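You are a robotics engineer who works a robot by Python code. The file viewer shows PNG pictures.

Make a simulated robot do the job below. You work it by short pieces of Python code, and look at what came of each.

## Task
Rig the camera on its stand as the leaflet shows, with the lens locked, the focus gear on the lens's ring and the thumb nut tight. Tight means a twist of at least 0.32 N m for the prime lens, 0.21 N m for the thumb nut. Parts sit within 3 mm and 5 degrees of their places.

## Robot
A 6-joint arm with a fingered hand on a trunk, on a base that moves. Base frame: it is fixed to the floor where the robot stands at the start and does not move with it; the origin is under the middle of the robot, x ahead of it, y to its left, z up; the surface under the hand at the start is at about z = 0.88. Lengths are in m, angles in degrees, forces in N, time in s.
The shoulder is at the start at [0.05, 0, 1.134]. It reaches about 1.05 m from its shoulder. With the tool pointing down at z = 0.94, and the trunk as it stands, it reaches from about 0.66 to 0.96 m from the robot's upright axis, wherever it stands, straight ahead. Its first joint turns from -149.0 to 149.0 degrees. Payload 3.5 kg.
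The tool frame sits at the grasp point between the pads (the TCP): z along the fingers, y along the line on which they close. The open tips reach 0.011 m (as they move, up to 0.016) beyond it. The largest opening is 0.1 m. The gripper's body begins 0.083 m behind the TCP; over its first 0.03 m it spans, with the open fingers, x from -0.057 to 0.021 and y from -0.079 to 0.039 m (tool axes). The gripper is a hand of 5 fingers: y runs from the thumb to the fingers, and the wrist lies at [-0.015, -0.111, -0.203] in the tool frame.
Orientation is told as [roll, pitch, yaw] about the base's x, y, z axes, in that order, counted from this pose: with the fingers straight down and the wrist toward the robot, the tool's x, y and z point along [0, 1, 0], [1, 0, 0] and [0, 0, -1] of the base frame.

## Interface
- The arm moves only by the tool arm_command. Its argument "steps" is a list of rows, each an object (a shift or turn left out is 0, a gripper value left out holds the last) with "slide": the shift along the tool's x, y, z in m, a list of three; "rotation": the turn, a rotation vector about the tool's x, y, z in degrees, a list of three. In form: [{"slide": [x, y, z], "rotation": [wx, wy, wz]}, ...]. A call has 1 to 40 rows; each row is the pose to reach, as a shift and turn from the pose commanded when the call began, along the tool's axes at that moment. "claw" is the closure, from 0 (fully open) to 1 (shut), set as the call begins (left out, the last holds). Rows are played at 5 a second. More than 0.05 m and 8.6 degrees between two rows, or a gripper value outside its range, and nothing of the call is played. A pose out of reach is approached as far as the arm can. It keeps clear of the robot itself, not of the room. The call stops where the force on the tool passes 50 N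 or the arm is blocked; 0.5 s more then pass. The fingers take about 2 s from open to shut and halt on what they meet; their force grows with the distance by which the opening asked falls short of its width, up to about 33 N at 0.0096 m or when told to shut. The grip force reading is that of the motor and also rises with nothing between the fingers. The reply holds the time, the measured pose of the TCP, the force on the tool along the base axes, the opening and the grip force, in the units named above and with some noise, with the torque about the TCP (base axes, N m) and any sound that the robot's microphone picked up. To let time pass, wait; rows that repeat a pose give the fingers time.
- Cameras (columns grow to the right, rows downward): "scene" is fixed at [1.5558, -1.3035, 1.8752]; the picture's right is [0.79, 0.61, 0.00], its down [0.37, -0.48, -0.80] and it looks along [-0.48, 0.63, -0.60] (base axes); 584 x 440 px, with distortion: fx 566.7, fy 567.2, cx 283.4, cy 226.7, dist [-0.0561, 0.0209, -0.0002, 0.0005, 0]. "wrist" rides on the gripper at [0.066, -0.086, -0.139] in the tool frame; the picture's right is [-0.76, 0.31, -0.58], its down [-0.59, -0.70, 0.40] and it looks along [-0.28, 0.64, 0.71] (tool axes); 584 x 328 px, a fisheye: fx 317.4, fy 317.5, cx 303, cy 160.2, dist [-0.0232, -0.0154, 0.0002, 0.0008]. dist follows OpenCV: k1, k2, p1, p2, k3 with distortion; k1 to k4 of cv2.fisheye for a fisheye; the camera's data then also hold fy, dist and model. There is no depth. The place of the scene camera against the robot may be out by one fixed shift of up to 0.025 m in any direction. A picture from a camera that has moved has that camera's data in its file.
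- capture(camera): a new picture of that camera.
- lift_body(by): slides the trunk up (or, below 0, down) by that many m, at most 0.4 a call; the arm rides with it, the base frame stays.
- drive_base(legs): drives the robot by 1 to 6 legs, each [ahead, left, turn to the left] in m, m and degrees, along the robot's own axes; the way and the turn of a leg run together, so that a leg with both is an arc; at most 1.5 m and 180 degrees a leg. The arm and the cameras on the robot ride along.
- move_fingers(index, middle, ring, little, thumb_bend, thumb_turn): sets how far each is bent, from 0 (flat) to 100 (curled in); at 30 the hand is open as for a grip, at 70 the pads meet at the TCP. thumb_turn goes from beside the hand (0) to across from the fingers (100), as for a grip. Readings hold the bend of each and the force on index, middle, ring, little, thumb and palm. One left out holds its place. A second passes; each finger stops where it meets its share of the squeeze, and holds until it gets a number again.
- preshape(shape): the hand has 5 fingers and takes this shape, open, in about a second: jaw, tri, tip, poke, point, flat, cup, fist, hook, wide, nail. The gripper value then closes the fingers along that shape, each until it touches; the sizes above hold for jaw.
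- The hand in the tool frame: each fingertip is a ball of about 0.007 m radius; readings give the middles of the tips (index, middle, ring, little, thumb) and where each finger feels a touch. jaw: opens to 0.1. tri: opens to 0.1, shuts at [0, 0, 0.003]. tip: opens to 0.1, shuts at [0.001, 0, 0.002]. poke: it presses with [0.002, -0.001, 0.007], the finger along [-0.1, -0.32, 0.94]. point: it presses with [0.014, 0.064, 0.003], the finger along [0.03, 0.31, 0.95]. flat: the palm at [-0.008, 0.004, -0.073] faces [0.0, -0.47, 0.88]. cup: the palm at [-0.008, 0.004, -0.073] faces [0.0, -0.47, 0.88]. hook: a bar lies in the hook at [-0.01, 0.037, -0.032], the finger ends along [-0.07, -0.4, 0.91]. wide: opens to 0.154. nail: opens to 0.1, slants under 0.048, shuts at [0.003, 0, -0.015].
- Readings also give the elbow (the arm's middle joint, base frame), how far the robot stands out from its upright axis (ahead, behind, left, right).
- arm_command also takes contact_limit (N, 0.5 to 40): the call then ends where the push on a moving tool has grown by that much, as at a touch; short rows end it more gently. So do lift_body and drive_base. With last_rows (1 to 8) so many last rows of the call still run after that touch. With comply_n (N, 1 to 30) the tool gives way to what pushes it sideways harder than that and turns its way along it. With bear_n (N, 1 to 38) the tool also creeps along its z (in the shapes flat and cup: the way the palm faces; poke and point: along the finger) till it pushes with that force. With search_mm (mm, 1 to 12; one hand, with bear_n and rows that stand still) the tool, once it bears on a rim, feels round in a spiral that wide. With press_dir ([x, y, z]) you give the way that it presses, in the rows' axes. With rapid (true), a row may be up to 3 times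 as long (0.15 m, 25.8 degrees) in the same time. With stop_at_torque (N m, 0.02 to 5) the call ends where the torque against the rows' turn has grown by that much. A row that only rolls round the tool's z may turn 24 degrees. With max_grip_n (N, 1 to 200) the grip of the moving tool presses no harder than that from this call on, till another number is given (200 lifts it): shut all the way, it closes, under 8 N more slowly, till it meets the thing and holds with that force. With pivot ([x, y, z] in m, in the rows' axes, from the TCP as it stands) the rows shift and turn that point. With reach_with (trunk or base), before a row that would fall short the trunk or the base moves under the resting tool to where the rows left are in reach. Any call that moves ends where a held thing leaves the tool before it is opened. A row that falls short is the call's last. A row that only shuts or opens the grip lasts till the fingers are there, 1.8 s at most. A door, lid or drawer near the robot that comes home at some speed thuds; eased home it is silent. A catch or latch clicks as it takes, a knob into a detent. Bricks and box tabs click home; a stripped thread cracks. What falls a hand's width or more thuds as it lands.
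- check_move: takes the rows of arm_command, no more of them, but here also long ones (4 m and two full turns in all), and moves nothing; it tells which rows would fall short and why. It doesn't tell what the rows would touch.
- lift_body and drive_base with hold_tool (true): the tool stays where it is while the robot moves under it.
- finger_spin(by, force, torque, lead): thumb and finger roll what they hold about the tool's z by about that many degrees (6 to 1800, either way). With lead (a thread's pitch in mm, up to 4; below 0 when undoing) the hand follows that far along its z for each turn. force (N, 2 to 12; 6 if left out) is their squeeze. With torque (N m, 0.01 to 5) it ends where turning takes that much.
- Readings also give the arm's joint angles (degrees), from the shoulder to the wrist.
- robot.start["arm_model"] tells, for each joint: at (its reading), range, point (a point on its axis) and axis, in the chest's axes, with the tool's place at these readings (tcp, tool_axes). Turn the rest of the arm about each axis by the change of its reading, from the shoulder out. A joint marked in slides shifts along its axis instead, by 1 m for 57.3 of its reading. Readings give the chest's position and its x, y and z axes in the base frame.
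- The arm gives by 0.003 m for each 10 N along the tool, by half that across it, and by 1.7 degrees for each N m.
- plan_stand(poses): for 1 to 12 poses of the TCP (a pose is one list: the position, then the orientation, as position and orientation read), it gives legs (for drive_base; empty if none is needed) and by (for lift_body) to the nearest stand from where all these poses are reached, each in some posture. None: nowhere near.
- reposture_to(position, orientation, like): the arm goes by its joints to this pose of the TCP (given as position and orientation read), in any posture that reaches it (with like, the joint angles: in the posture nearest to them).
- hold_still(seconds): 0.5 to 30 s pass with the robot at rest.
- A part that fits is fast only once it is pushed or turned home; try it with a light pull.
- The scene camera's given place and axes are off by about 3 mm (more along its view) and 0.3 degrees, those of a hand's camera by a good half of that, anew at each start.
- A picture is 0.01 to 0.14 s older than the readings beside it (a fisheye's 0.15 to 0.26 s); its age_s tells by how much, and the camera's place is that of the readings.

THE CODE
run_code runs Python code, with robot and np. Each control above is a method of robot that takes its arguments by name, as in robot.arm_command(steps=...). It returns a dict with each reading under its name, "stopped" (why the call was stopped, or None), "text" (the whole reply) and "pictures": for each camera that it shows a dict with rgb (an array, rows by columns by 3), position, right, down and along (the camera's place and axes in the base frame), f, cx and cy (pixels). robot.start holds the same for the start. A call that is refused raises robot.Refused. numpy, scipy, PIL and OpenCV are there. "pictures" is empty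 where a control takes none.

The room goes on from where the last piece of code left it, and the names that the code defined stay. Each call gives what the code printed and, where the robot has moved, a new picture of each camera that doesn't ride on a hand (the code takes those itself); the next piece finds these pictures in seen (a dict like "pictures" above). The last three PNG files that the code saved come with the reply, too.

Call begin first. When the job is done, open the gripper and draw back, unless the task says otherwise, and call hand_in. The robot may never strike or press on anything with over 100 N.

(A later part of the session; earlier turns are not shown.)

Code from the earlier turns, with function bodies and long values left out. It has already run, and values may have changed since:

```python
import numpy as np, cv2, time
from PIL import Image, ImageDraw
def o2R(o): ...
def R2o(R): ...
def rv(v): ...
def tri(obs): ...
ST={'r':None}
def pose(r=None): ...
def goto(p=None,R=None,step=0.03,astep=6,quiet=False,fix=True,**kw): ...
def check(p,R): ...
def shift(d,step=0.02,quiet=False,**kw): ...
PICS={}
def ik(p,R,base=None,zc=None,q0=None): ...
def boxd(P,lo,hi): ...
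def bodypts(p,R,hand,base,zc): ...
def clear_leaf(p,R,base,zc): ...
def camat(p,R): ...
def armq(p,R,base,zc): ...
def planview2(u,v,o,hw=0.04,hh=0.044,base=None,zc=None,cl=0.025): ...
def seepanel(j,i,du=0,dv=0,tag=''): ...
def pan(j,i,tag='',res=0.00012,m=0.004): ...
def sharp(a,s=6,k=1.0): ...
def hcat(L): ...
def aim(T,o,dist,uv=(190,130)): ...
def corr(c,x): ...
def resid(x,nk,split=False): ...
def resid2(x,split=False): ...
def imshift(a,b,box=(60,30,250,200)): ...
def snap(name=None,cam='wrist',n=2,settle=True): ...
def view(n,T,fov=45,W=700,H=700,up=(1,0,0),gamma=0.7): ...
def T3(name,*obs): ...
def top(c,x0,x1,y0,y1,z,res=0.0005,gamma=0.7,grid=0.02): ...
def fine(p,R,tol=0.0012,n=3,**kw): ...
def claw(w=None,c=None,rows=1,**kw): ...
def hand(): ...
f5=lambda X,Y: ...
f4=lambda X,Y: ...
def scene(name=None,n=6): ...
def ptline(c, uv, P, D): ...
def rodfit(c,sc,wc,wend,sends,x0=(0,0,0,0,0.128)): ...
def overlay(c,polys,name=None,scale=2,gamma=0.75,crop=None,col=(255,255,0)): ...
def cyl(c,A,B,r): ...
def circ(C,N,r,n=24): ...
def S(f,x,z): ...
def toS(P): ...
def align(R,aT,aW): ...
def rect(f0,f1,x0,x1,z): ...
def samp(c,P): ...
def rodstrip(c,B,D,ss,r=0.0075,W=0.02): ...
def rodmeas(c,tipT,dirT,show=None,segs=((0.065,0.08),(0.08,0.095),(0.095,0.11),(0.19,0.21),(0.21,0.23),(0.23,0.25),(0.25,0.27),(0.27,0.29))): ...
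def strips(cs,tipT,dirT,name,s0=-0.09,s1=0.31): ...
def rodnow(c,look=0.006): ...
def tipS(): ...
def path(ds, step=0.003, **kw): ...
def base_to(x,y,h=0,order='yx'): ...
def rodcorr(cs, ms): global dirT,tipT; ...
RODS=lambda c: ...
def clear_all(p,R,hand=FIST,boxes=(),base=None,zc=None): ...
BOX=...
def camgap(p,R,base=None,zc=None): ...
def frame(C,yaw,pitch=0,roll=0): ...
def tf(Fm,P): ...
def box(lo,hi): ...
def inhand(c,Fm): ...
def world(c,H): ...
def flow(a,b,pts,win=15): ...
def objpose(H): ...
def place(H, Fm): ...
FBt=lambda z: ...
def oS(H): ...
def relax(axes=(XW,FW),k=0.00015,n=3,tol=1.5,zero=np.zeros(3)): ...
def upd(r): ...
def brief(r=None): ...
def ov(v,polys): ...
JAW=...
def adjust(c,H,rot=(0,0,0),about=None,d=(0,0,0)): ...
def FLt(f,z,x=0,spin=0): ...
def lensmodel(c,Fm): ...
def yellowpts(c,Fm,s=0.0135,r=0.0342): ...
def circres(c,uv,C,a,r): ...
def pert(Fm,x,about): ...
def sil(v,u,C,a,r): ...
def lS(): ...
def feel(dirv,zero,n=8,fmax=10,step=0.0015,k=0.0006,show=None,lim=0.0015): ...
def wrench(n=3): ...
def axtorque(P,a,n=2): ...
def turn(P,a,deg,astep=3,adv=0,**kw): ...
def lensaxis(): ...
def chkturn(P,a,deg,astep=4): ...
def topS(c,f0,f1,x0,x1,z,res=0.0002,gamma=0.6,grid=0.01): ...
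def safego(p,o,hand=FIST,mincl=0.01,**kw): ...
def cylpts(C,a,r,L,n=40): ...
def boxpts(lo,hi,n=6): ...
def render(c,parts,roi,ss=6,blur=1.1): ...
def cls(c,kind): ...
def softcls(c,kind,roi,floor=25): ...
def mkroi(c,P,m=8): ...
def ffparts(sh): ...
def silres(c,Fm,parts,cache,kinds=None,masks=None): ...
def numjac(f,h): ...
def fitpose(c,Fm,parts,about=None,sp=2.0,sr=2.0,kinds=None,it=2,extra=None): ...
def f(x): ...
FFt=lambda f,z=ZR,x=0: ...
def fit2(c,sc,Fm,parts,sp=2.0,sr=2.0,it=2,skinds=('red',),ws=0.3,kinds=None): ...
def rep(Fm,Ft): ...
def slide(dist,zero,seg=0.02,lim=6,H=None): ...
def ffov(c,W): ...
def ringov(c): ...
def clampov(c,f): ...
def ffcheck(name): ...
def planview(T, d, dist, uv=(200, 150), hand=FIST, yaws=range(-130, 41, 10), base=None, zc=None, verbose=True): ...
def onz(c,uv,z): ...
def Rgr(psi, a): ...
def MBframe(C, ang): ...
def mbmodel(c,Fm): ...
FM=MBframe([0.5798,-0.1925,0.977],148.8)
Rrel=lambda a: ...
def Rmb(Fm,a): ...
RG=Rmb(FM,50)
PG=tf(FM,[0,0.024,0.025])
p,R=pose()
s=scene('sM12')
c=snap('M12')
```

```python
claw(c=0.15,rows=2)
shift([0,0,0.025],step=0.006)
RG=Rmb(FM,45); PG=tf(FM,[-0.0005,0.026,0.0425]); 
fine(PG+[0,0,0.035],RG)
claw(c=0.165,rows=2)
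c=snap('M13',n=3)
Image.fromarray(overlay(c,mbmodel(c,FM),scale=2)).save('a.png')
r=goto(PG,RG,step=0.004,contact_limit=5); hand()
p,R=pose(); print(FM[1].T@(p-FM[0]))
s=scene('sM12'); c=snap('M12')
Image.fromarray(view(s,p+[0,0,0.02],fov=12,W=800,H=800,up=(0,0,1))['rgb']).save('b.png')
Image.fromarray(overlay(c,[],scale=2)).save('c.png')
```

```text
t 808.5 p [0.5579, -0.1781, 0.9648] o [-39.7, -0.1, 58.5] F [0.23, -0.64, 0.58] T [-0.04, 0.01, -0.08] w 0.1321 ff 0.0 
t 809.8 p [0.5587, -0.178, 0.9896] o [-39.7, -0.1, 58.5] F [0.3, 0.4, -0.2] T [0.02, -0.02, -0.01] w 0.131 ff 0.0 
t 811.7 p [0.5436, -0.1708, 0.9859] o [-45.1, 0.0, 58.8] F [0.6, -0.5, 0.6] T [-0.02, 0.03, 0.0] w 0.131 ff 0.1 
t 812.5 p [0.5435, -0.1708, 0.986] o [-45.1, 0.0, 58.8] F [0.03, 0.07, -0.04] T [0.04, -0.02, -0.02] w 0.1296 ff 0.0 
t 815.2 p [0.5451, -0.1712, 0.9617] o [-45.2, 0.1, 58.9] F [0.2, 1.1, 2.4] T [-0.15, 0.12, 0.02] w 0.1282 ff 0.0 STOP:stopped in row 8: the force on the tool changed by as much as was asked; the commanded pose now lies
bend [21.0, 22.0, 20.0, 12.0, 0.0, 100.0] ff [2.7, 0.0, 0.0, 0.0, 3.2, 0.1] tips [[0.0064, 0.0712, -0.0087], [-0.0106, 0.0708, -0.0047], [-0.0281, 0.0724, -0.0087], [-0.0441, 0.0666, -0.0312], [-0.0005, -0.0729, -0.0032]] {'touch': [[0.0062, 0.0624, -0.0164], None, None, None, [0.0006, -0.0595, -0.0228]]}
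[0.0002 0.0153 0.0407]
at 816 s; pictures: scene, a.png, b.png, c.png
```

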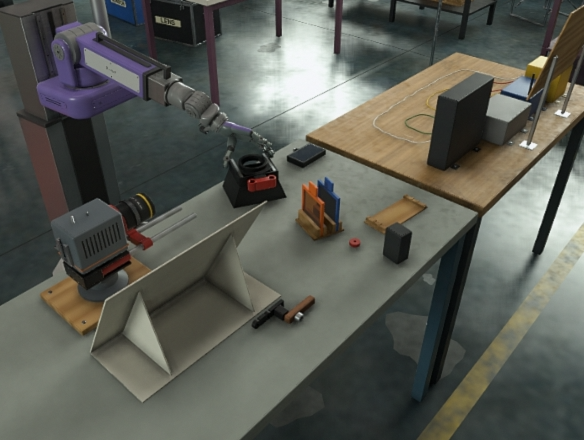

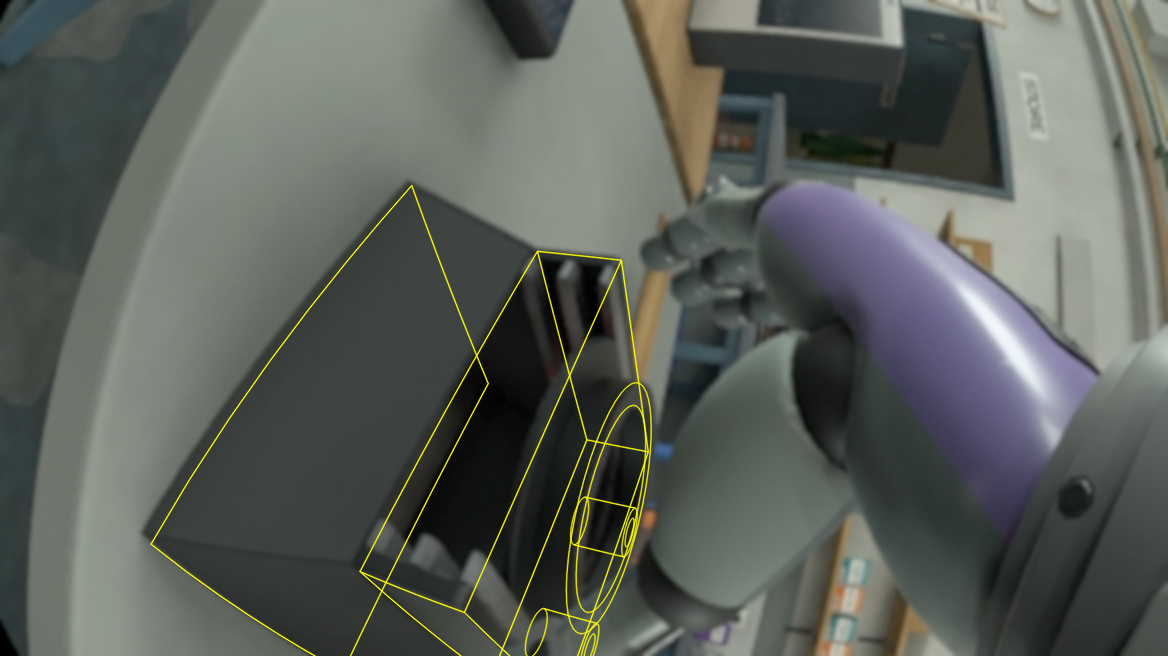

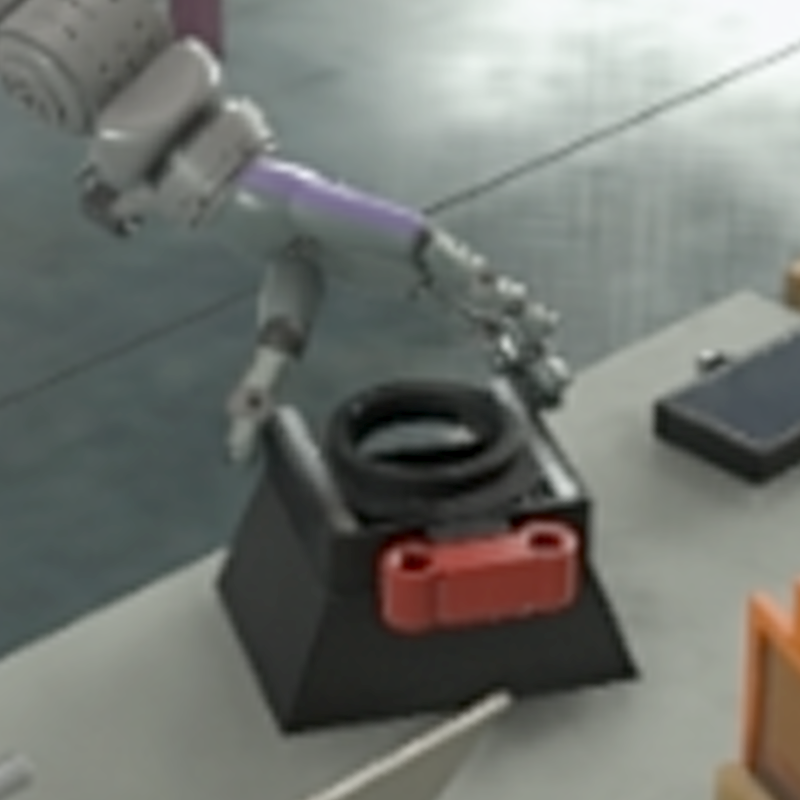

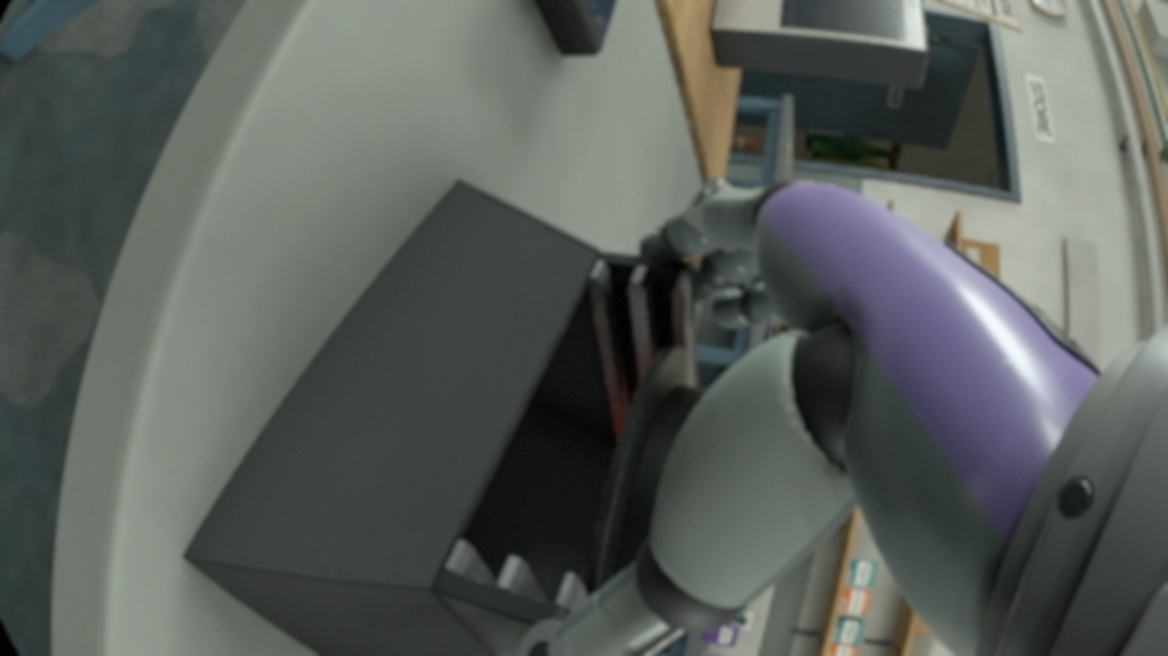

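```python
claw(c=0.15,rows=2)
p,R=pose(); shift(-R[:,2]*0.04,step=0.008)
RG=Rmb(FM,20); PG=tf(FM,[0,0.019,0.041]); EDGE=tf(FM,[0,0.095,-0.063]); AX=FM[1][:,0]
print(PG,R2o(RG))
for base in [(-0.2,-0.22,0),(-0.26,-0.22,0),(-0.24,-0.45,0),(-0.24,0.05,0)]:
  for zc in [1.2,1.08]:
    print(base,zc)
    for th in [-1,0,30,60,90]:
        M=rv(AX*max(th,0)); p=EDGE+M@(PG-EDGE)-(RG[:,2]*0.05 if th<0 else 0); R=M@RG
        print('  ',th,ik(p,R,base=base,zc=zc),camgap(p,R,base,zc),clear_all(p,R,JAW,{k:BOX[k] for k in('filt','monitor')},base,zc))
```

```text
t 816.3 p [0.5453, -0.1715, 0.9616] o [-45.0, 0.5, 58.9] F [0.62, 0.42, 1.96] T [-0.17, 0.16, 0.02] w 0.1312 ff 0.1 
t 817.8 p [0.5219, -0.1573, 0.9911] o [-45.2, 0.0, 58.8] F [0.3, 0.4, -0.6] T [-0.02, 0.0, 0.02] w 0.1305 ff 0.1 
[ 0.5447 -0.1713  0.958 ] [-70.    0.   58.8]
(-0.2, -0.22, 0) 1.2
   -1 (array([  -9.7,   72.3,    0. ,   -0.7,   50.8,    2.8, -127.9]), False) 129.9 {'leaf': 0.399, 'table': 0.046, 'filt': 0.229, 'monitor': 0.102}
   0 (array([ -6.1,  71.7,   0. ,   1.6, -30. ,   2.7, -48.2]), True) 130.6 {'leaf': 0.352, 'table': 0.029, 'filt': 0.185, 'monitor': 0.107}
   30 (array([  1. ,  86.5,   0. ,   5.8,  24.8, -38.5, -86.4]), True) 90.0 {'leaf': 0.317, 'table': 0.108, 'filt': 0.129, 'monitor': 0.163}
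   60 (array([  7.5,  90.9,   0. ,  14.2,  31.9, -69.2, -75.4]), True) 58.9 {'leaf': 0.264, 'table': 0.119, 'filt': 0.061, 'monitor': 0.201}
   90 (array([ 11.9,  88.1,   0. ,  23.1,  41.1, -91.9, -63.9]), False) 37.9 {'leaf': 0.131, 'table': 0.088, 'filt': -0.007, 'monitor': 0.236}
(-0.2, -0.22, 0) 1.08
   -1 (array([ -9.8,  87.2,   0. ,  -1.9,  -9.5, -13.3, -67.8]), False) 115.0 {'leaf': 0.399, 'table': 0.046, 'filt': 0.229, 'monitor': 0.102}
   0 (array([ -6.1,  85.4,   0. ,   0.2,   6.9, -11.3, -84.8]), True) 116.9 {'leaf': 0.352, 'table': 0.029, 'filt': 0.185, 'monitor': 0.107}
   30 (array([  1. ,  98.2,   0. ,   6.1,  20.1, -49.4, -79.9]), True) 78.8 {'leaf': 0.317, 'table': 0.108, 'filt': 0.129, 'monitor': 0.163}
   60 (array([  7.5, 100.3,   0. ,  14.9,  30.5, -77.2, -70.4]), True) 51.2 {'leaf': 0.264, 'table': 0.119, 'filt': 0.061, 'monitor': 0.201}
   90 (array([ 11.9,  95.9,   0. ,  23.3,  41.6, -97.8, -58.7]), False) 34.1 {'leaf': 0.131, 'table': 0.088, 'filt': -0.007, 'monitor': 0.236}
(-0.26, -0.22, 0) 1.2
   -1 (array([ -8.6,  74.3,   0. ,   2.5, -80.7,  -1.1,   3.3]), True) 128.0 {'leaf': 0.399, 'table': 0.046, 'filt': 0.229, 'monitor': 0.102}
   0 (array([ -5.4,  73.6,   0. ,   4.8, -76.7,   2.1,  -1.6]), True) 128.7 {'leaf': 0.352, 'table': 0.029, 'filt': 0.185, 'monitor': 0.107}
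   30 (array([  0.9,  86.8,   0. ,   9.3,  24.5, -38.8, -86. ]), True) 89.8 {'leaf': 0.317, 'table': 0.108, 'filt': 0.129, 'monitor': 0.163}
   60 (array([  7. ,  90.9,   0. ,  17.6,  31.7, -68.8, -75. ]), True) 59.3 {'leaf': 0.264, 'table': 0.119, 'filt': 0.061, 'monitor': 0.201}
   90 (array([ 11.1,  88.2,   0. ,  26.4,  41.2, -91.5, -63.2]), False) 38.4 {'leaf': 0.131, 'table': 0.088, 'filt': -0.007, 'monitor': 0.236}
(-0.26, -0.22, 0) 1.08
   -1 (array([ -8.6,  87.5,   0. ,   1.5,  -4.6, -13.4, -73. ]), True) 114.7 {'leaf': 0.399, 'table': 0.046, 'filt': 0.229, 'monitor': 0.102}
   0 (array([ -5.4,  85.9,   0. ,   3.6,   9.7, -11.9, -87.8]), True) 116.4 {'leaf': 0.352, 'table': 0.029, 'filt': 0.185, 'monitor': 0.107}
   30 (array([  0.9,  97.5,   0. ,   9.5,  20.2, -48.7, -80.1]), True) 79.5 {'leaf': 0.317, 'table': 0.108, 'filt': 0.129, 'monitor': 0.163}
   60 (array([  6.9,  99.5,   0. ,  18.2,  30.3, -76.2, -70.3]), True) 52.2 {'leaf': 0.264, 'table': 0.119, 'filt': 0.061, 'monitor': 0.201}
   90 (array([ 11.1,  95.5,   0. ,  26.7,  41.5, -97. , -58.4]), False) 35.0 {'leaf': 0.131, 'table': 0.088, 'filt': -0.007, 'monitor': 0.236}
(-0.24, -0.45, 0) 1.2
   -1 (array([ -32.5,   75.9,    0. ,    6.1,   97.6,   24.2, -168.7]), True) 123.4 {'leaf': 0.399, 'table': 0.046, 'filt': 0.229, 'monitor': 0.102}
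   0 (array([ -28.4,   74.9,    0. ,    7.5,   95.1,   20.2, -167.2]), True) 125.2 {'leaf': 0.352, 'table': 0.029, 'filt': 0.185, 'monitor': 0.107}
   30 (array([-19.5,  86.9,   0. ,  10.3,  -1.7, -34.7, -52.3]), True) 95.7 {'leaf': 0.317, 'table': 0.108, 'filt': 0.129, 'monitor': 0.163}
   60 (array([-10. ,  90.8,   0. ,  16.8,  24.4, -60.8, -58.4]), True) 69.4 {'leaf': 0.264, 'table': 0.119, 'filt': 0.061, 'monitor': 0.201}
   90 (array([ -3.1,  88.1,   0. ,  24.4,  41. , -82.1, -52.6]), False) 50.9 {'leaf': 0.131, 'table': 0.088, 'filt': -0.007, 'monitor': 0.236}
(-0.24, -0.45, 0) 1.08
   -1 (array([-32.5,  87.7,   0. ,   5.1, -59.5, -28.2, -14.2]), True) 111.8 {'leaf': 0.399, 'table': 0.046, 'filt': 0.229, 'monitor': 0.102}
   0 (array([-28.4,  86.2,   0. ,   6.4, -58.2, -23.9, -15.9]), True) 114.0 {'leaf': 0.352, 'table': 0.029, 'filt': 0.185, 'monitor': 0.107}
   30 (array([-19.5,  97.3,   0. ,  10.5,  -1.4, -45.1, -52.7]), True) 85.7 {'leaf': 0.317, 'table': 0.108, 'filt': 0.129, 'monitor': 0.163}
   60 (array([-10. ,  99.6,   0. ,  17.4,  22.7, -68.8, -54.5]), True) 62.7 {'leaf': 0.264, 'table': 0.119, 'filt': 0.061, 'monitor': 0.201}
   90 (array([ -3.1,  95.7,   0. ,  24.6,  40.6, -87.9, -47.6]), False) 48.1 {'leaf': 0.131, 'table': 0.088, 'filt': -0.007, 'monitor': 0.236}
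(-0.24, 0.05, 0) 1.2
   -1 (array([  22.1,   74.7,    0. ,    3.2,   84.8,  -28.5, -170.6]), True) 124.9 {'leaf': 0.399, 'table': 0.046, 'filt': 0.229, 'monitor': 0.102}
   0 (array([  22.9,   74.3,    0. ,    6. ,   85.4,  -29.2, -171.6]), True) 125.1 {'leaf': 0.352, 'table': 0.029, 'filt': 0.185, 'monitor': 0.107}
   30 (array([  24.3,   87. ,    0. ,   11.6,   42.6,  -52.2, -113.2]), True) 83.2 {'leaf': 0.317, 'table': 0.108, 'filt': 0.129, 'monitor': 0.163}
   60 (array([ 25.6,  90.8,   0. ,  20.9,  36.5, -79.3, -91. ]), False) 50.7 {'leaf': 0.264, 'table': 0.119, 'filt': 0.061, 'monitor': 0.201}
   90 (array([  26.5,   88.4,    0. ,   30.4,   39.3, -101.7,  -75. ]), False) 26.5 {'leaf': 0.131, 'table': 0.088, 'filt': -0.007, 'monitor': 0.236}
(-0.24, 0.05, 0) 1.08
   -1 (array([  22.1,   87.6,    0. ,    2.2,   63.3,  -32.1, -145.9]), True) 112.2 {'leaf': 0.399, 'table': 0.046, 'filt': 0.229, 'monitor': 0.102}
   0 (array([  22.9,   86.1,    0. ,    4.9,   66. ,  -32.1, -149.1]), True) 113.6 {'leaf': 0.352, 'table': 0.029, 'filt': 0.185, 'monitor': 0.107}
   30 (array([  24.3,   97.1,    0. ,   11.8,   38.2,  -59.9, -105.3]), True) 73.5 {'leaf': 0.317, 'table': 0.108, 'filt': 0.129, 'monitor': 0.163}
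   60 (array([ 25.6,  98.9,   0. ,  21.5,  35.9, -85.8, -86.2]), False) 43.3 {'leaf': 0.264, 'table': 0.119, 'filt': 0.061, 'monitor': 0.201}
   90 (array([  26.5,   95.2,    0. ,   30.6,   40.4, -106.9,  -70.5]), False) 21.8 {'leaf': 0.131, 'table': 0.088, 'filt': -0.007, 'monitor': 0.236}
at 818 s; pictures: scene
```

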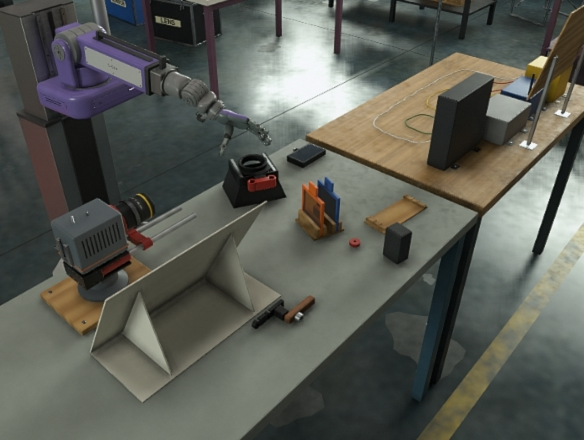

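```python
shift([0,0,0.03])
base_to(-0.265,-0.2236)
r=upd(robot.lift_body(by=-0.17,hold_tool=True)); brief(); print(r['chest position'],r['joint angles'])
pre=PG-RG[:,2]*0.05
print(ik(pre,RG),ik(PG,RG),clear_all(PG,RG,JAW,{})); print(check(pre,RG))
goto(pre,RG,astep=4); fine(pre,RG); print(ST['r']['joint angles'],ST['r']['chest position'])
claw(c=0.165,rows=2)
c=snap('M14',n=3)
Image.fromarray(overlay(c,mbmodel(c,FM),scale=2)).save('a.png')
```

```text
t 818.6 p [0.52, -0.1575, 1.0191] o [-45.2, 0.0, 58.8] F [0.3, -0.3, -0.3] T [0.0, 0.01, 0.01] w 0.1305 ff 0.0 
t 820.0 p [0.4573, -0.1818, 1.0204] o [-45.0, 0.1, 57.1] F [0.4, -0.4, -0.5] T [0.01, 0.02, 0.01] w 0.1305 ff 0.0 
base [-0.2652, -0.2229, -0.2]
t 823.0 p [0.4578, -0.182, 1.0207] o [-45.0, 0.2, 57.1] F [0.0, 0.1, 0.3] T [-0.02, 0.0, 0.02] w 0.1305 ff 0.0 
[-0.2656, -0.2246, 1.0374] [-2.5, 105.3, 0.0, 2.3, 12.0, -51.0, -73.1]
(array([ -9.1,  92.3,   0. ,   1.8,  -4.2, -18.3, -73.3]), True) (array([ -5.9,  90.4,   0. ,   3.8,   6.2, -16.4, -84.1]), True) {'leaf': 0.352, 'table': 0.029}
every row is in reach
fingertips at the last pose, as now bent (base frame): [[0.532, -0.081, 0.972], [0.541, -0.085, 0.986], [0.544, -0.086, 1.003], [0.527, -0.082, 1.026], [0.462, -0.209, 0.975]]
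None
t 824.8 p [0.5045, -0.146, 0.9756] o [-69.9, 0.0, 58.5] F [0.0, 0.4, 0.3] T [0.0, -0.04, -0.06] w 0.1305 ff 0.0 
t 824.8 p [0.5045, -0.146, 0.9756] o [-69.9, 0.0, 58.5] F [0.0, 0.4, 0.3] T [0.0, -0.04, -0.06] w 0.1305 ff 0.0 
[-9.0, 92.5, 0.0, 1.7, -4.9, -18.5, -72.4] [-0.2656, -0.2244, 1.0374]
t 825.4 p [0.5048, -0.1465, 0.9758] o [-69.8, 0.0, 58.7] F [0.05, -0.08, -0.18] T [0.0, -0.03, 0.0] w 0.1291 ff 0.0
at 826 s; pictures: scene, a.png
```

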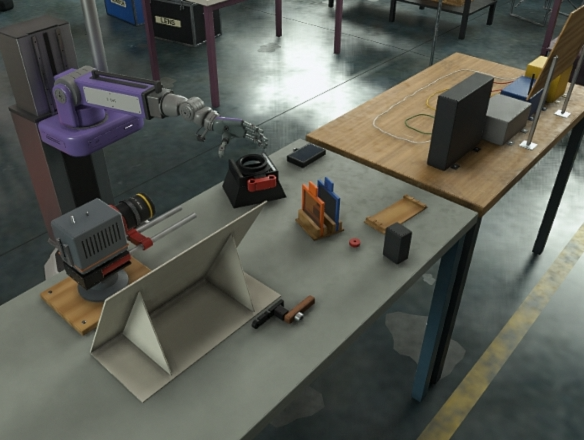

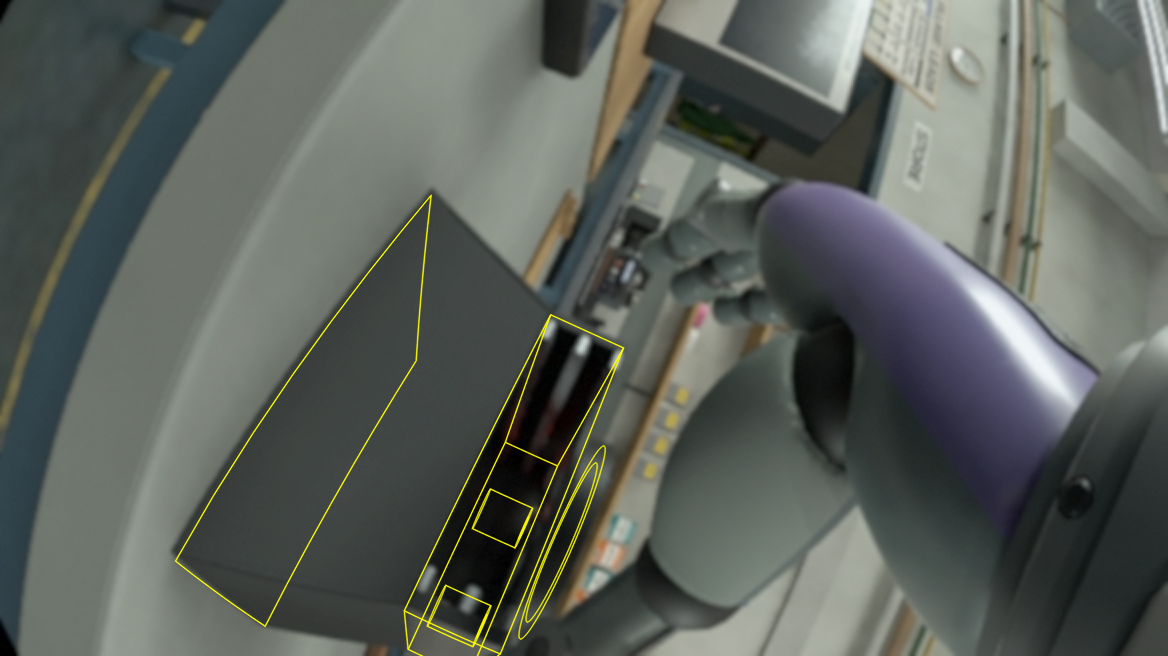

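```python
PG=tf(FM,[0.0005,0.019,0.0415])
fine(PG-RG[:,2]*0.025,RG)
r=goto(PG,RG,step=0.004,contact_limit=2.5); hand()
p,R=pose(); print(FM[1].T@(p-FM[0]))
s=scene('sM15'); c=snap('M15')
Image.fromarray(view(s,p+[0,0,0.0],fov=12,W=800,H=800,up=(0,0,1))['rgb']).save('b.png')
Image.fromarray(overlay(c,mbmodel(c,FM),scale=2,gamma=0.5)).save('c.png')
```

```text
t 827.5 p [0.5245, -0.1594, 0.9663] o [-70.0, -0.4, 59.1] F [0.0, 0.3, 0.1] T [0.0, 0.01, 0.01] w 0.1288 ff 0.1 
t 829.3 p [0.5438, -0.1678, 0.9566] o [-69.8, 0.2, 58.6] F [-0.3, -0.4, 0.0] T [0.03, -0.03, 0.0] w 0.1288 ff 0.0 
bend [22.0, 22.0, 20.0, 12.0, 0.0, 100.0] ff [0.0, 0.1, 0.0, 0.1, 0.5, 0.0] tips [[0.0067, 0.0701, -0.0087], [-0.0111, 0.0706, -0.0053], [-0.0281, 0.072, -0.0077], [-0.0438, 0.067, -0.0312], [0.0002, -0.0728, -0.0031]] {'touch': [None, None, None, None, [-0.0031, -0.0607, -0.0171]]}
[0.0025 0.0204 0.0436]
at 830 s; pictures: scene, b.png, c.png
```

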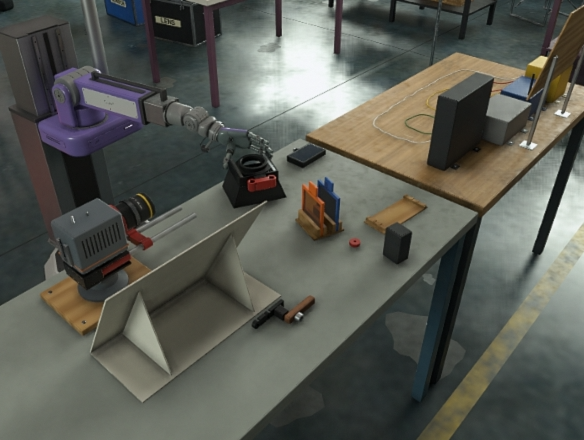

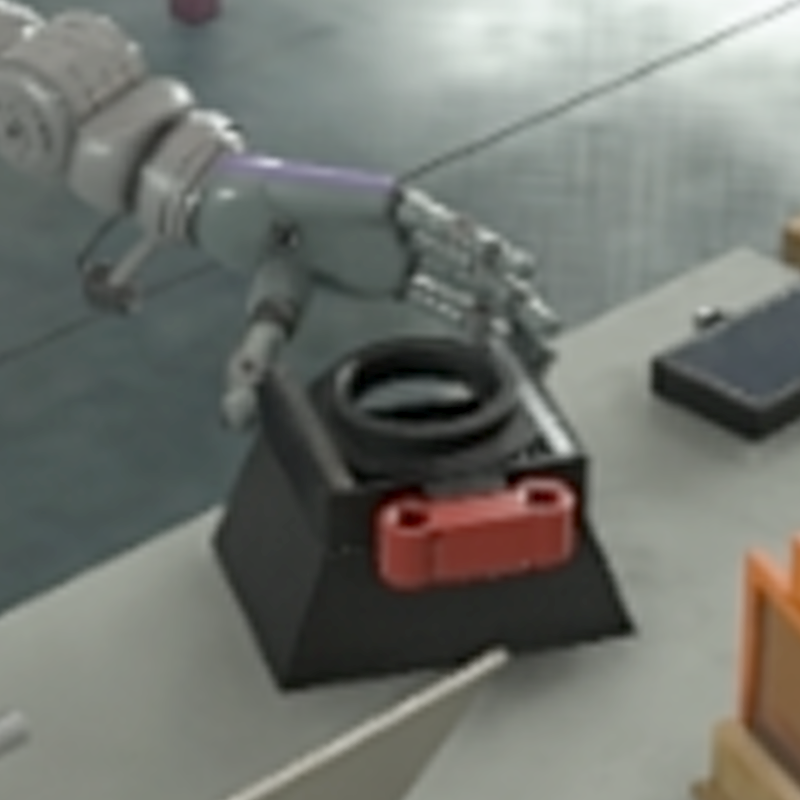

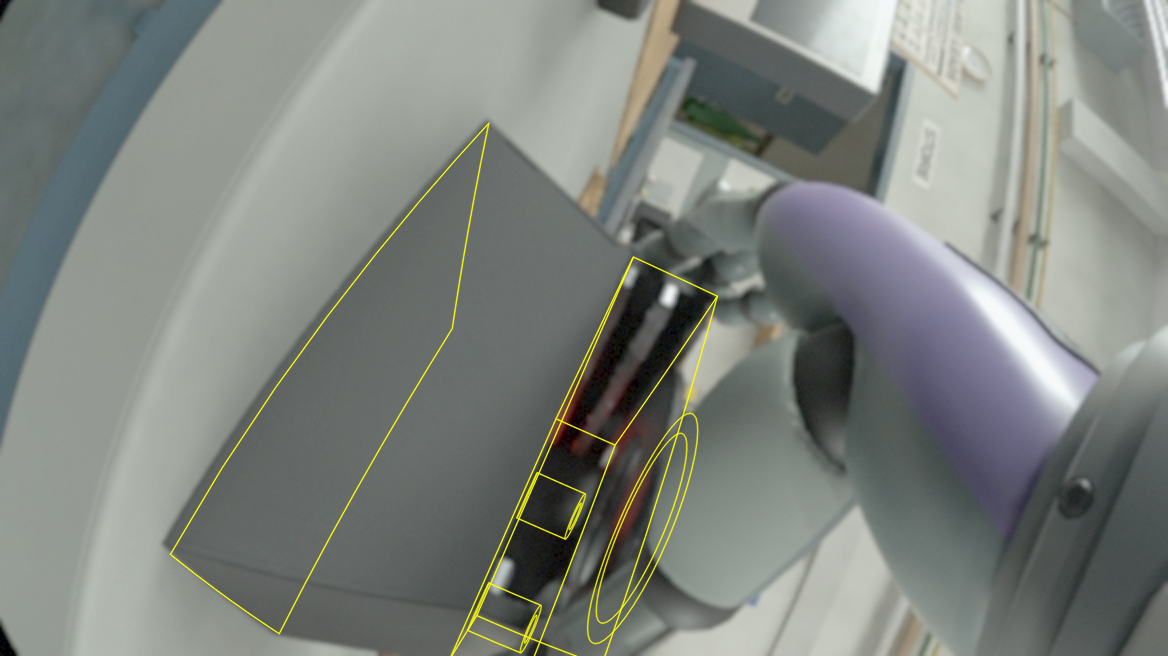

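```python
claw(c=1,rows=4,max_grip_n=15); hand()
claw(c=1,rows=6,max_grip_n=200); upd(robot.hold_still(seconds=0.5)); brief(); hand()
p,R=pose(); print(FM[1].T@(p-FM[0]))
s=scene('sM16'); c=snap('M16')
Image.fromarray(view(s,p+[0,0,0.0],fov=12,W=800,H=800,up=(0,0,1))['rgb']).save('b.png')
Image.fromarray(overlay(c,mbmodel(c,FM),scale=2,gamma=0.5)).save('c.png')
```

```text
t 831.0 p [0.5437, -0.1676, 0.9569] o [-69.8, 0.1, 58.8] F [-0.93, -0.05, 0.49] T [0.02, -0.04, 0.09] w 0.121 ff 15.2 
bend [24.0, 24.0, 27.0, 26.0, 0.0, 100.0] ff [8.4, 5.4, 0.1, 0.0, 15.1, 0.0] tips [[0.0059, 0.0672, -0.0066], [-0.0108, 0.0666, -0.0031], [-0.0285, 0.0615, -0.0021], [-0.0429, 0.0573, -0.0231], [0.0003, -0.0661, -0.0025]] {'touch': [[0.0055, 0.0619, -0.0088], [-0.0123, 0.0618, -0.0163], None, None, [-0.0011, -0.0598, -0.015]]}
t 832.3 p [0.5423, -0.1681, 0.9581] o [-69.7, 0.1, 58.9] F [-0.01, 0.42, 2.13] T [0.02, 0.07, 0.07] w 0.1167 ff 32.8 
t 832.8 p [0.5421, -0.1683, 0.9582] o [-69.7, 0.2, 58.8] F [-0.25, 1.63, 3.1] T [-0.07, 0.07, -0.07] w 0.1167 ff 32.8 
bend [24.0, 25.0, 28.0, 27.0, 7.0, 100.0] ff [20.2, 13.8, 0.2, 0.0, 34.2, 0.0] tips [[0.0064, 0.0661, -0.0064], [-0.0112, 0.0673, -0.0018], [-0.0278, 0.0596, -0.001], [-0.0432, 0.0562, -0.022], [0.0001, -0.0638, 0.0002]] {'touch': [[0.0056, 0.0612, -0.0077], [-0.0123, 0.0613, -0.0157], None, None, [0.0002, -0.0598, -0.0091]]}
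[0.0012 0.0188 0.0448]
at 833 s; pictures: scene, b.png, c.png
```

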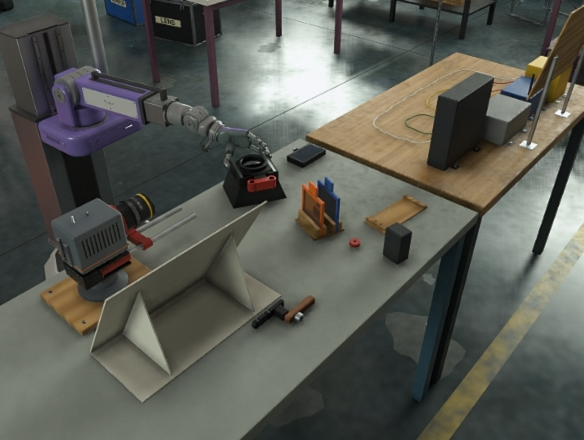

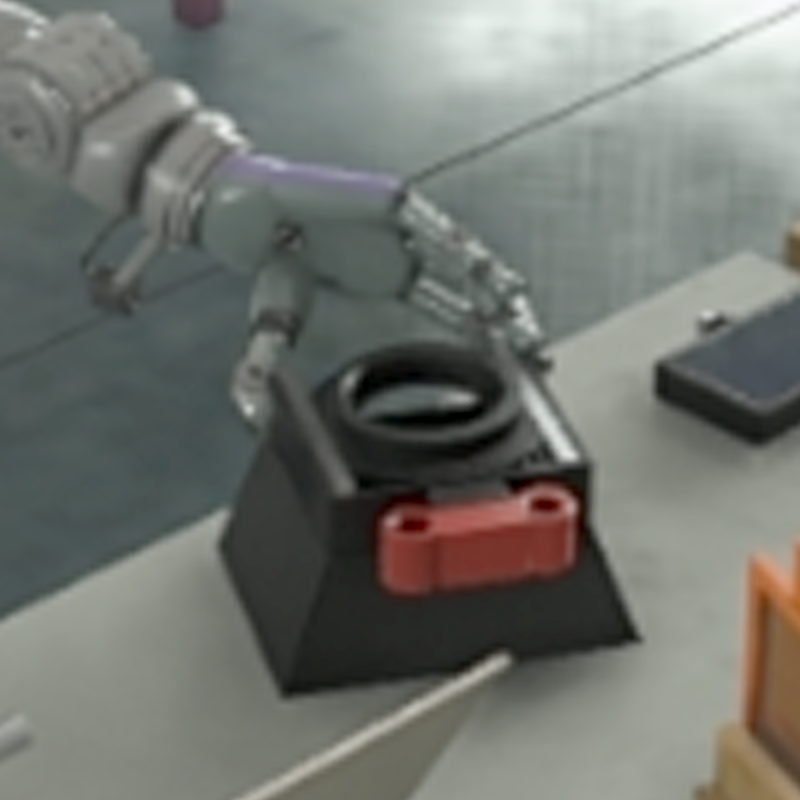

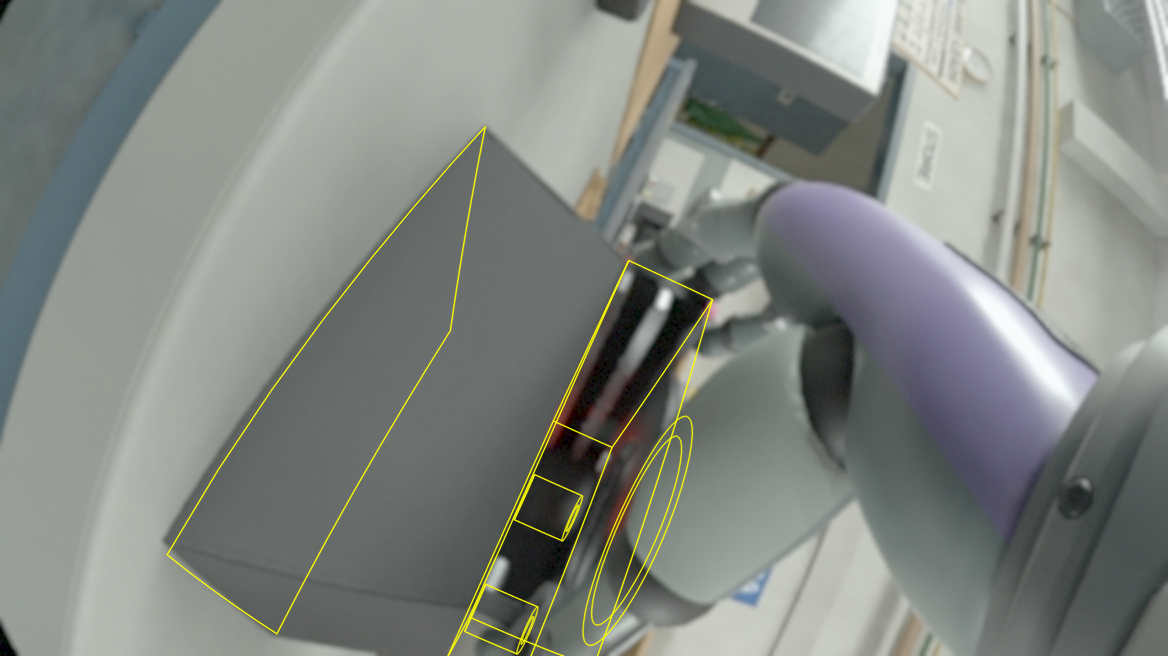

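```python
claw(c=1,rows=2,max_grip_n=6); claw(c=0.165,rows=3); hand()
PG=tf(FM,[-0.001,0.0205,0.0385])
r=goto(PG,RG,step=0.003,contact_limit=2.5); hand()
p,R=pose(); print(FM[1].T@(p-FM[0]))
claw(c=1,rows=4,max_grip_n=15); hand()
claw(c=1,rows=6,max_grip_n=200); upd(robot.hold_still(seconds=0.5)); brief(); hand()
p,R=pose(); print(FM[1].T@(p-FM[0]))
s=scene('sM16'); c=snap('M16')
Image.fromarray(view(s,p+[0,0,0.0],fov=12,W=800,H=800,up=(0,0,1))['rgb']).save('b.png')
Image.fromarray(overlay(c,mbmodel(c,FM),scale=2,gamma=0.5)).save('c.png')
```

```text
t 834.2 p [0.5424, -0.1686, 0.9578] o [-69.7, 0.2, 58.8] F [-0.64, 1.14, 2.63] T [0.11, -0.05, 0.12] w 0.1161 ff 7.7 
t 835.7 p [0.5428, -0.1688, 0.9569] o [-69.8, 0.2, 58.7] F [-0.04, 0.23, 0.49] T [0.03, -0.03, -0.01] w 0.1293 ff 0.1 
bend [21.0, 21.0, 20.0, 12.0, 0.0, 100.0] ff [0.0, 0.1, 0.0, 0.0, 0.0, 0.0] tips [[0.0065, 0.0699, -0.0089], [-0.0111, 0.0722, -0.0065], [-0.029, 0.0707, -0.0093], [-0.0441, 0.066, -0.0312], [-0.0002, -0.073, -0.0042]] {}
t 836.5 p [0.5484, -0.1742, 0.9575] o [-70.0, -0.3, 58.5] F [-0.6, 0.3, 0.2] T [0.0, -0.02, -0.02] w 0.1294 ff 0.2 
bend [21.0, 21.0, 20.0, 12.0, 0.0, 100.0] ff [0.4, 0.0, 0.0, 0.1, 0.8, 0.0] tips [[0.0065, 0.0699, -0.0089], [-0.0111, 0.0722, -0.0065], [-0.029, 0.0707, -0.0093], [-0.0441, 0.066, -0.0312], [-0.0002, -0.073, -0.0042]] {'touch': [[0.0064, 0.0612, -0.0128], None, None, None, [-0.0047, -0.0595, -0.0185]]}
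[-0.0006  0.0195  0.0363]
t 837.8 p [0.5474, -0.173, 0.9582] o [-70.0, -0.2, 58.7] F [-0.19, 0.17, 0.59] T [0.02, 0.04, 0.14] w 0.1188 ff 15.6 
bend [23.0, 24.0, 26.0, 25.0, 0.0, 100.0] ff [9.2, 5.2, 0.0, 0.0, 15.1, 0.1] tips [[0.0059, 0.0669, -0.0075], [-0.0113, 0.0683, -0.0037], [-0.0273, 0.062, -0.0017], [-0.0431, 0.0569, -0.0235], [-0.0002, -0.0657, -0.0029]] {'touch': [[0.0061, 0.0608, -0.009], [-0.0122, 0.0614, -0.0156], None, None, [-0.0015, -0.0607, -0.0151]]}
t 839.1 p [0.5469, -0.1729, 0.9585] o [-69.8, -0.1, 58.7] F [-0.66, 0.51, 2.4] T [-0.1, 0.07, -0.05] w 0.115 ff 32.8 
t 839.6 p [0.5469, -0.1744, 0.9585] o [-70.0, 0.2, 58.4] F [-0.96, 1.53, 3.34] T [-0.13, 0.12, -0.06] w 0.1119 ff 33.0 
bend [23.0, 24.0, 29.0, 29.0, 12.0, 100.0] ff [20.7, 14.5, 0.1, 0.1, 37.1, 0.0] tips [[0.006, 0.0671, -0.0061], [-0.0115, 0.0681, -0.0021], [-0.0278, 0.0594, -0.0013], [-0.044, 0.0555, -0.0213], [-0.001, -0.0632, -0.0003]] {'touch': [[0.0064, 0.0629, -0.0079], [-0.0115, 0.0625, -0.0138], None, None, [-0.0007, -0.06, -0.0054]]}
[-0.0016  0.0185  0.0375]
at 840 s; pictures: scene, b.png, c.png
```

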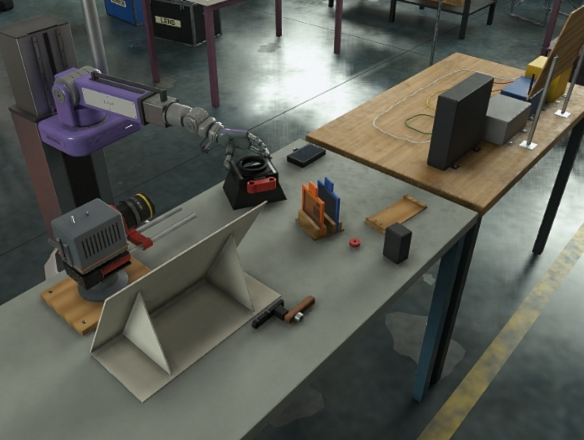

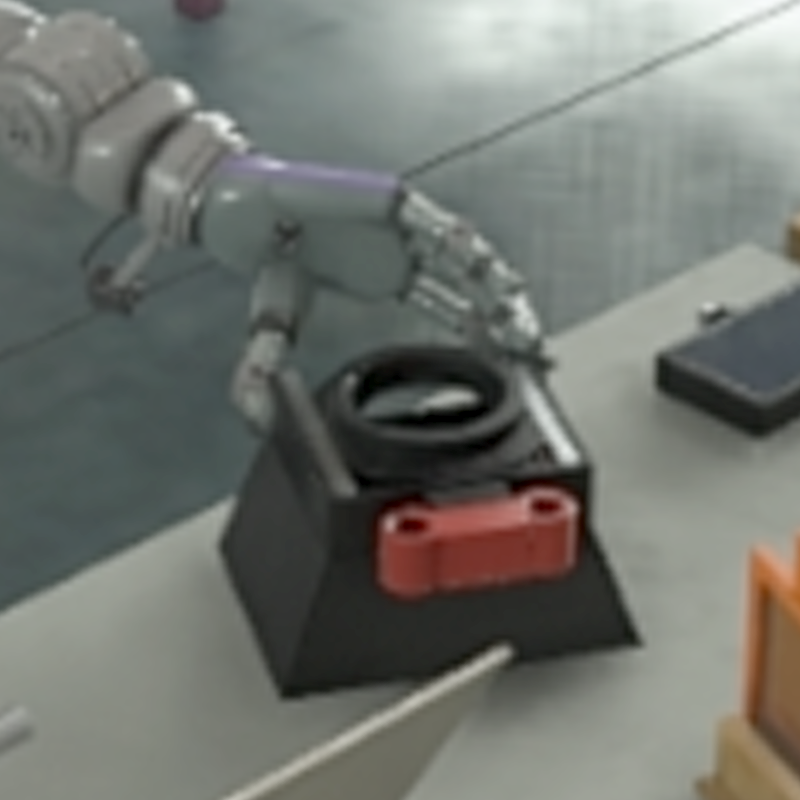

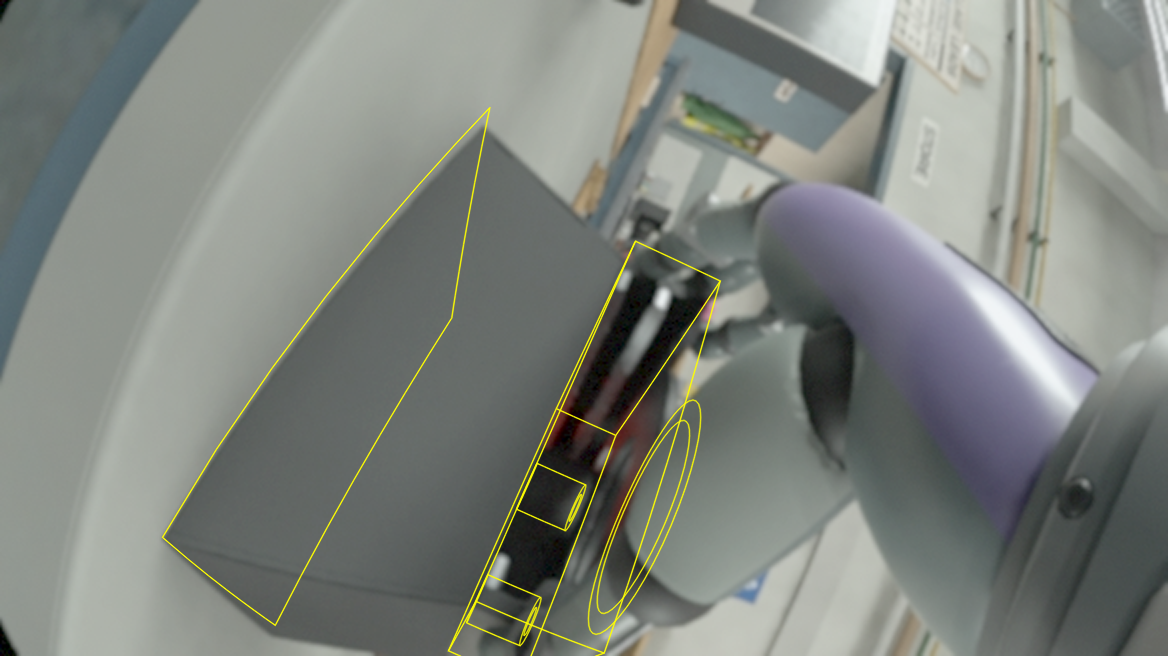

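```python
claw(c=1,rows=2,max_grip_n=6); claw(c=0.17,rows=3)
upd(robot.move_fingers(index=18,middle=19)); hand()
p,R=pose(); Rn=R@rv([-2.5,0,0])   # finger side deeper
print('far side moves along tool z by',(R.T@Rn@[0,0.06,0])[2])
if (R.T@Rn@[0,0.06,0])[2]<0: Rn=R@rv([2.5,0,0])
r=goto(p+R[:,2]*0.005,Rn,step=0.002,contact_limit=2.5); hand()
r=shift(Rn[:,2]*0.003,step=0.002,contact_limit=2.5); hand()
c=snap('M17'); Image.fromarray(overlay(c,[],scale=2,gamma=0.5)).save('c.png')
```

```text
t 841.0 p [0.5482, -0.1735, 0.9587] o [-69.9, -0.2, 58.8] F [-0.39, 1.24, 3.48] T [0.1, -0.01, 0.12] w 0.114 ff 8.0 
t 842.5 p [0.5486, -0.1741, 0.9575] o [-69.9, -0.2, 58.7] F [0.08, 0.32, 0.81] T [-0.01, 0.0, -0.01] w 0.127 ff 0.1 
bend [23.0, 24.0, 21.0, 13.0, 0.0, 100.0] ff [0.7, 0.3, 0.1, 0.1, 0.5, 0.0] tips [[0.0075, 0.0668, -0.0078], [-0.0111, 0.0681, -0.0022], [-0.0282, 0.0709, -0.0084], [-0.0438, 0.0661, -0.0305], [0.0002, -0.0731, -0.0039]] {'touch': [[0.0074, 0.0616, -0.0072], [-0.0127, 0.0606, -0.0141], None, None, [-0.0028, -0.0608, -0.0159]]}
far side moves along tool z by -0.0026171632419201576
t 844.7 p [0.5521, -0.1758, 0.9551] o [-69.9, 0.8, 56.6] F [-0.4, 1.1, 1.5] T [0.02, -0.02, 0.06] w 0.1242 ff 1.8 
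bend [23.0, 24.0, 21.0, 13.0, 0.0, 100.0] ff [0.9, 1.2, 0.0, 0.0, 1.4, 0.0] tips [[0.0061, 0.0669, -0.0055], [-0.0117, 0.0665, -0.0017], [-0.0282, 0.0709, -0.0084], [-0.0438, 0.0661, -0.0305], [-0.0014, -0.0733, -0.0036]] {'touch': [[0.007, 0.0596, -0.0065], [-0.0126, 0.0597, -0.0137], None, None, [-0.0031, -0.062, -0.0148]]}
t 845.4 p [0.5538, -0.1787, 0.9544] o [-70.0, 0.8, 56.6] F [-1.0, 2.3, 2.4] T [0.04, 0.04, 0.02] w 0.1249 ff 2.1 
bend [23.0, 24.0, 21.0, 13.0, 0.0, 100.0] ff [0.9, 1.4, 0.1, 0.0, 1.5, 0.0] tips [[0.0061, 0.0669, -0.0055], [-0.0117, 0.0665, -0.0017], [-0.0282, 0.0709, -0.0084], [-0.0438, 0.0661, -0.0305], [-0.0014, -0.0733, -0.0036]] {'touch': [[0.0071, 0.0592, -0.007], [-0.0133, 0.06, -0.0135], None, None, [-0.004, -0.0623, -0.0145]]}
at 846 s; pictures: scene, c.png
```

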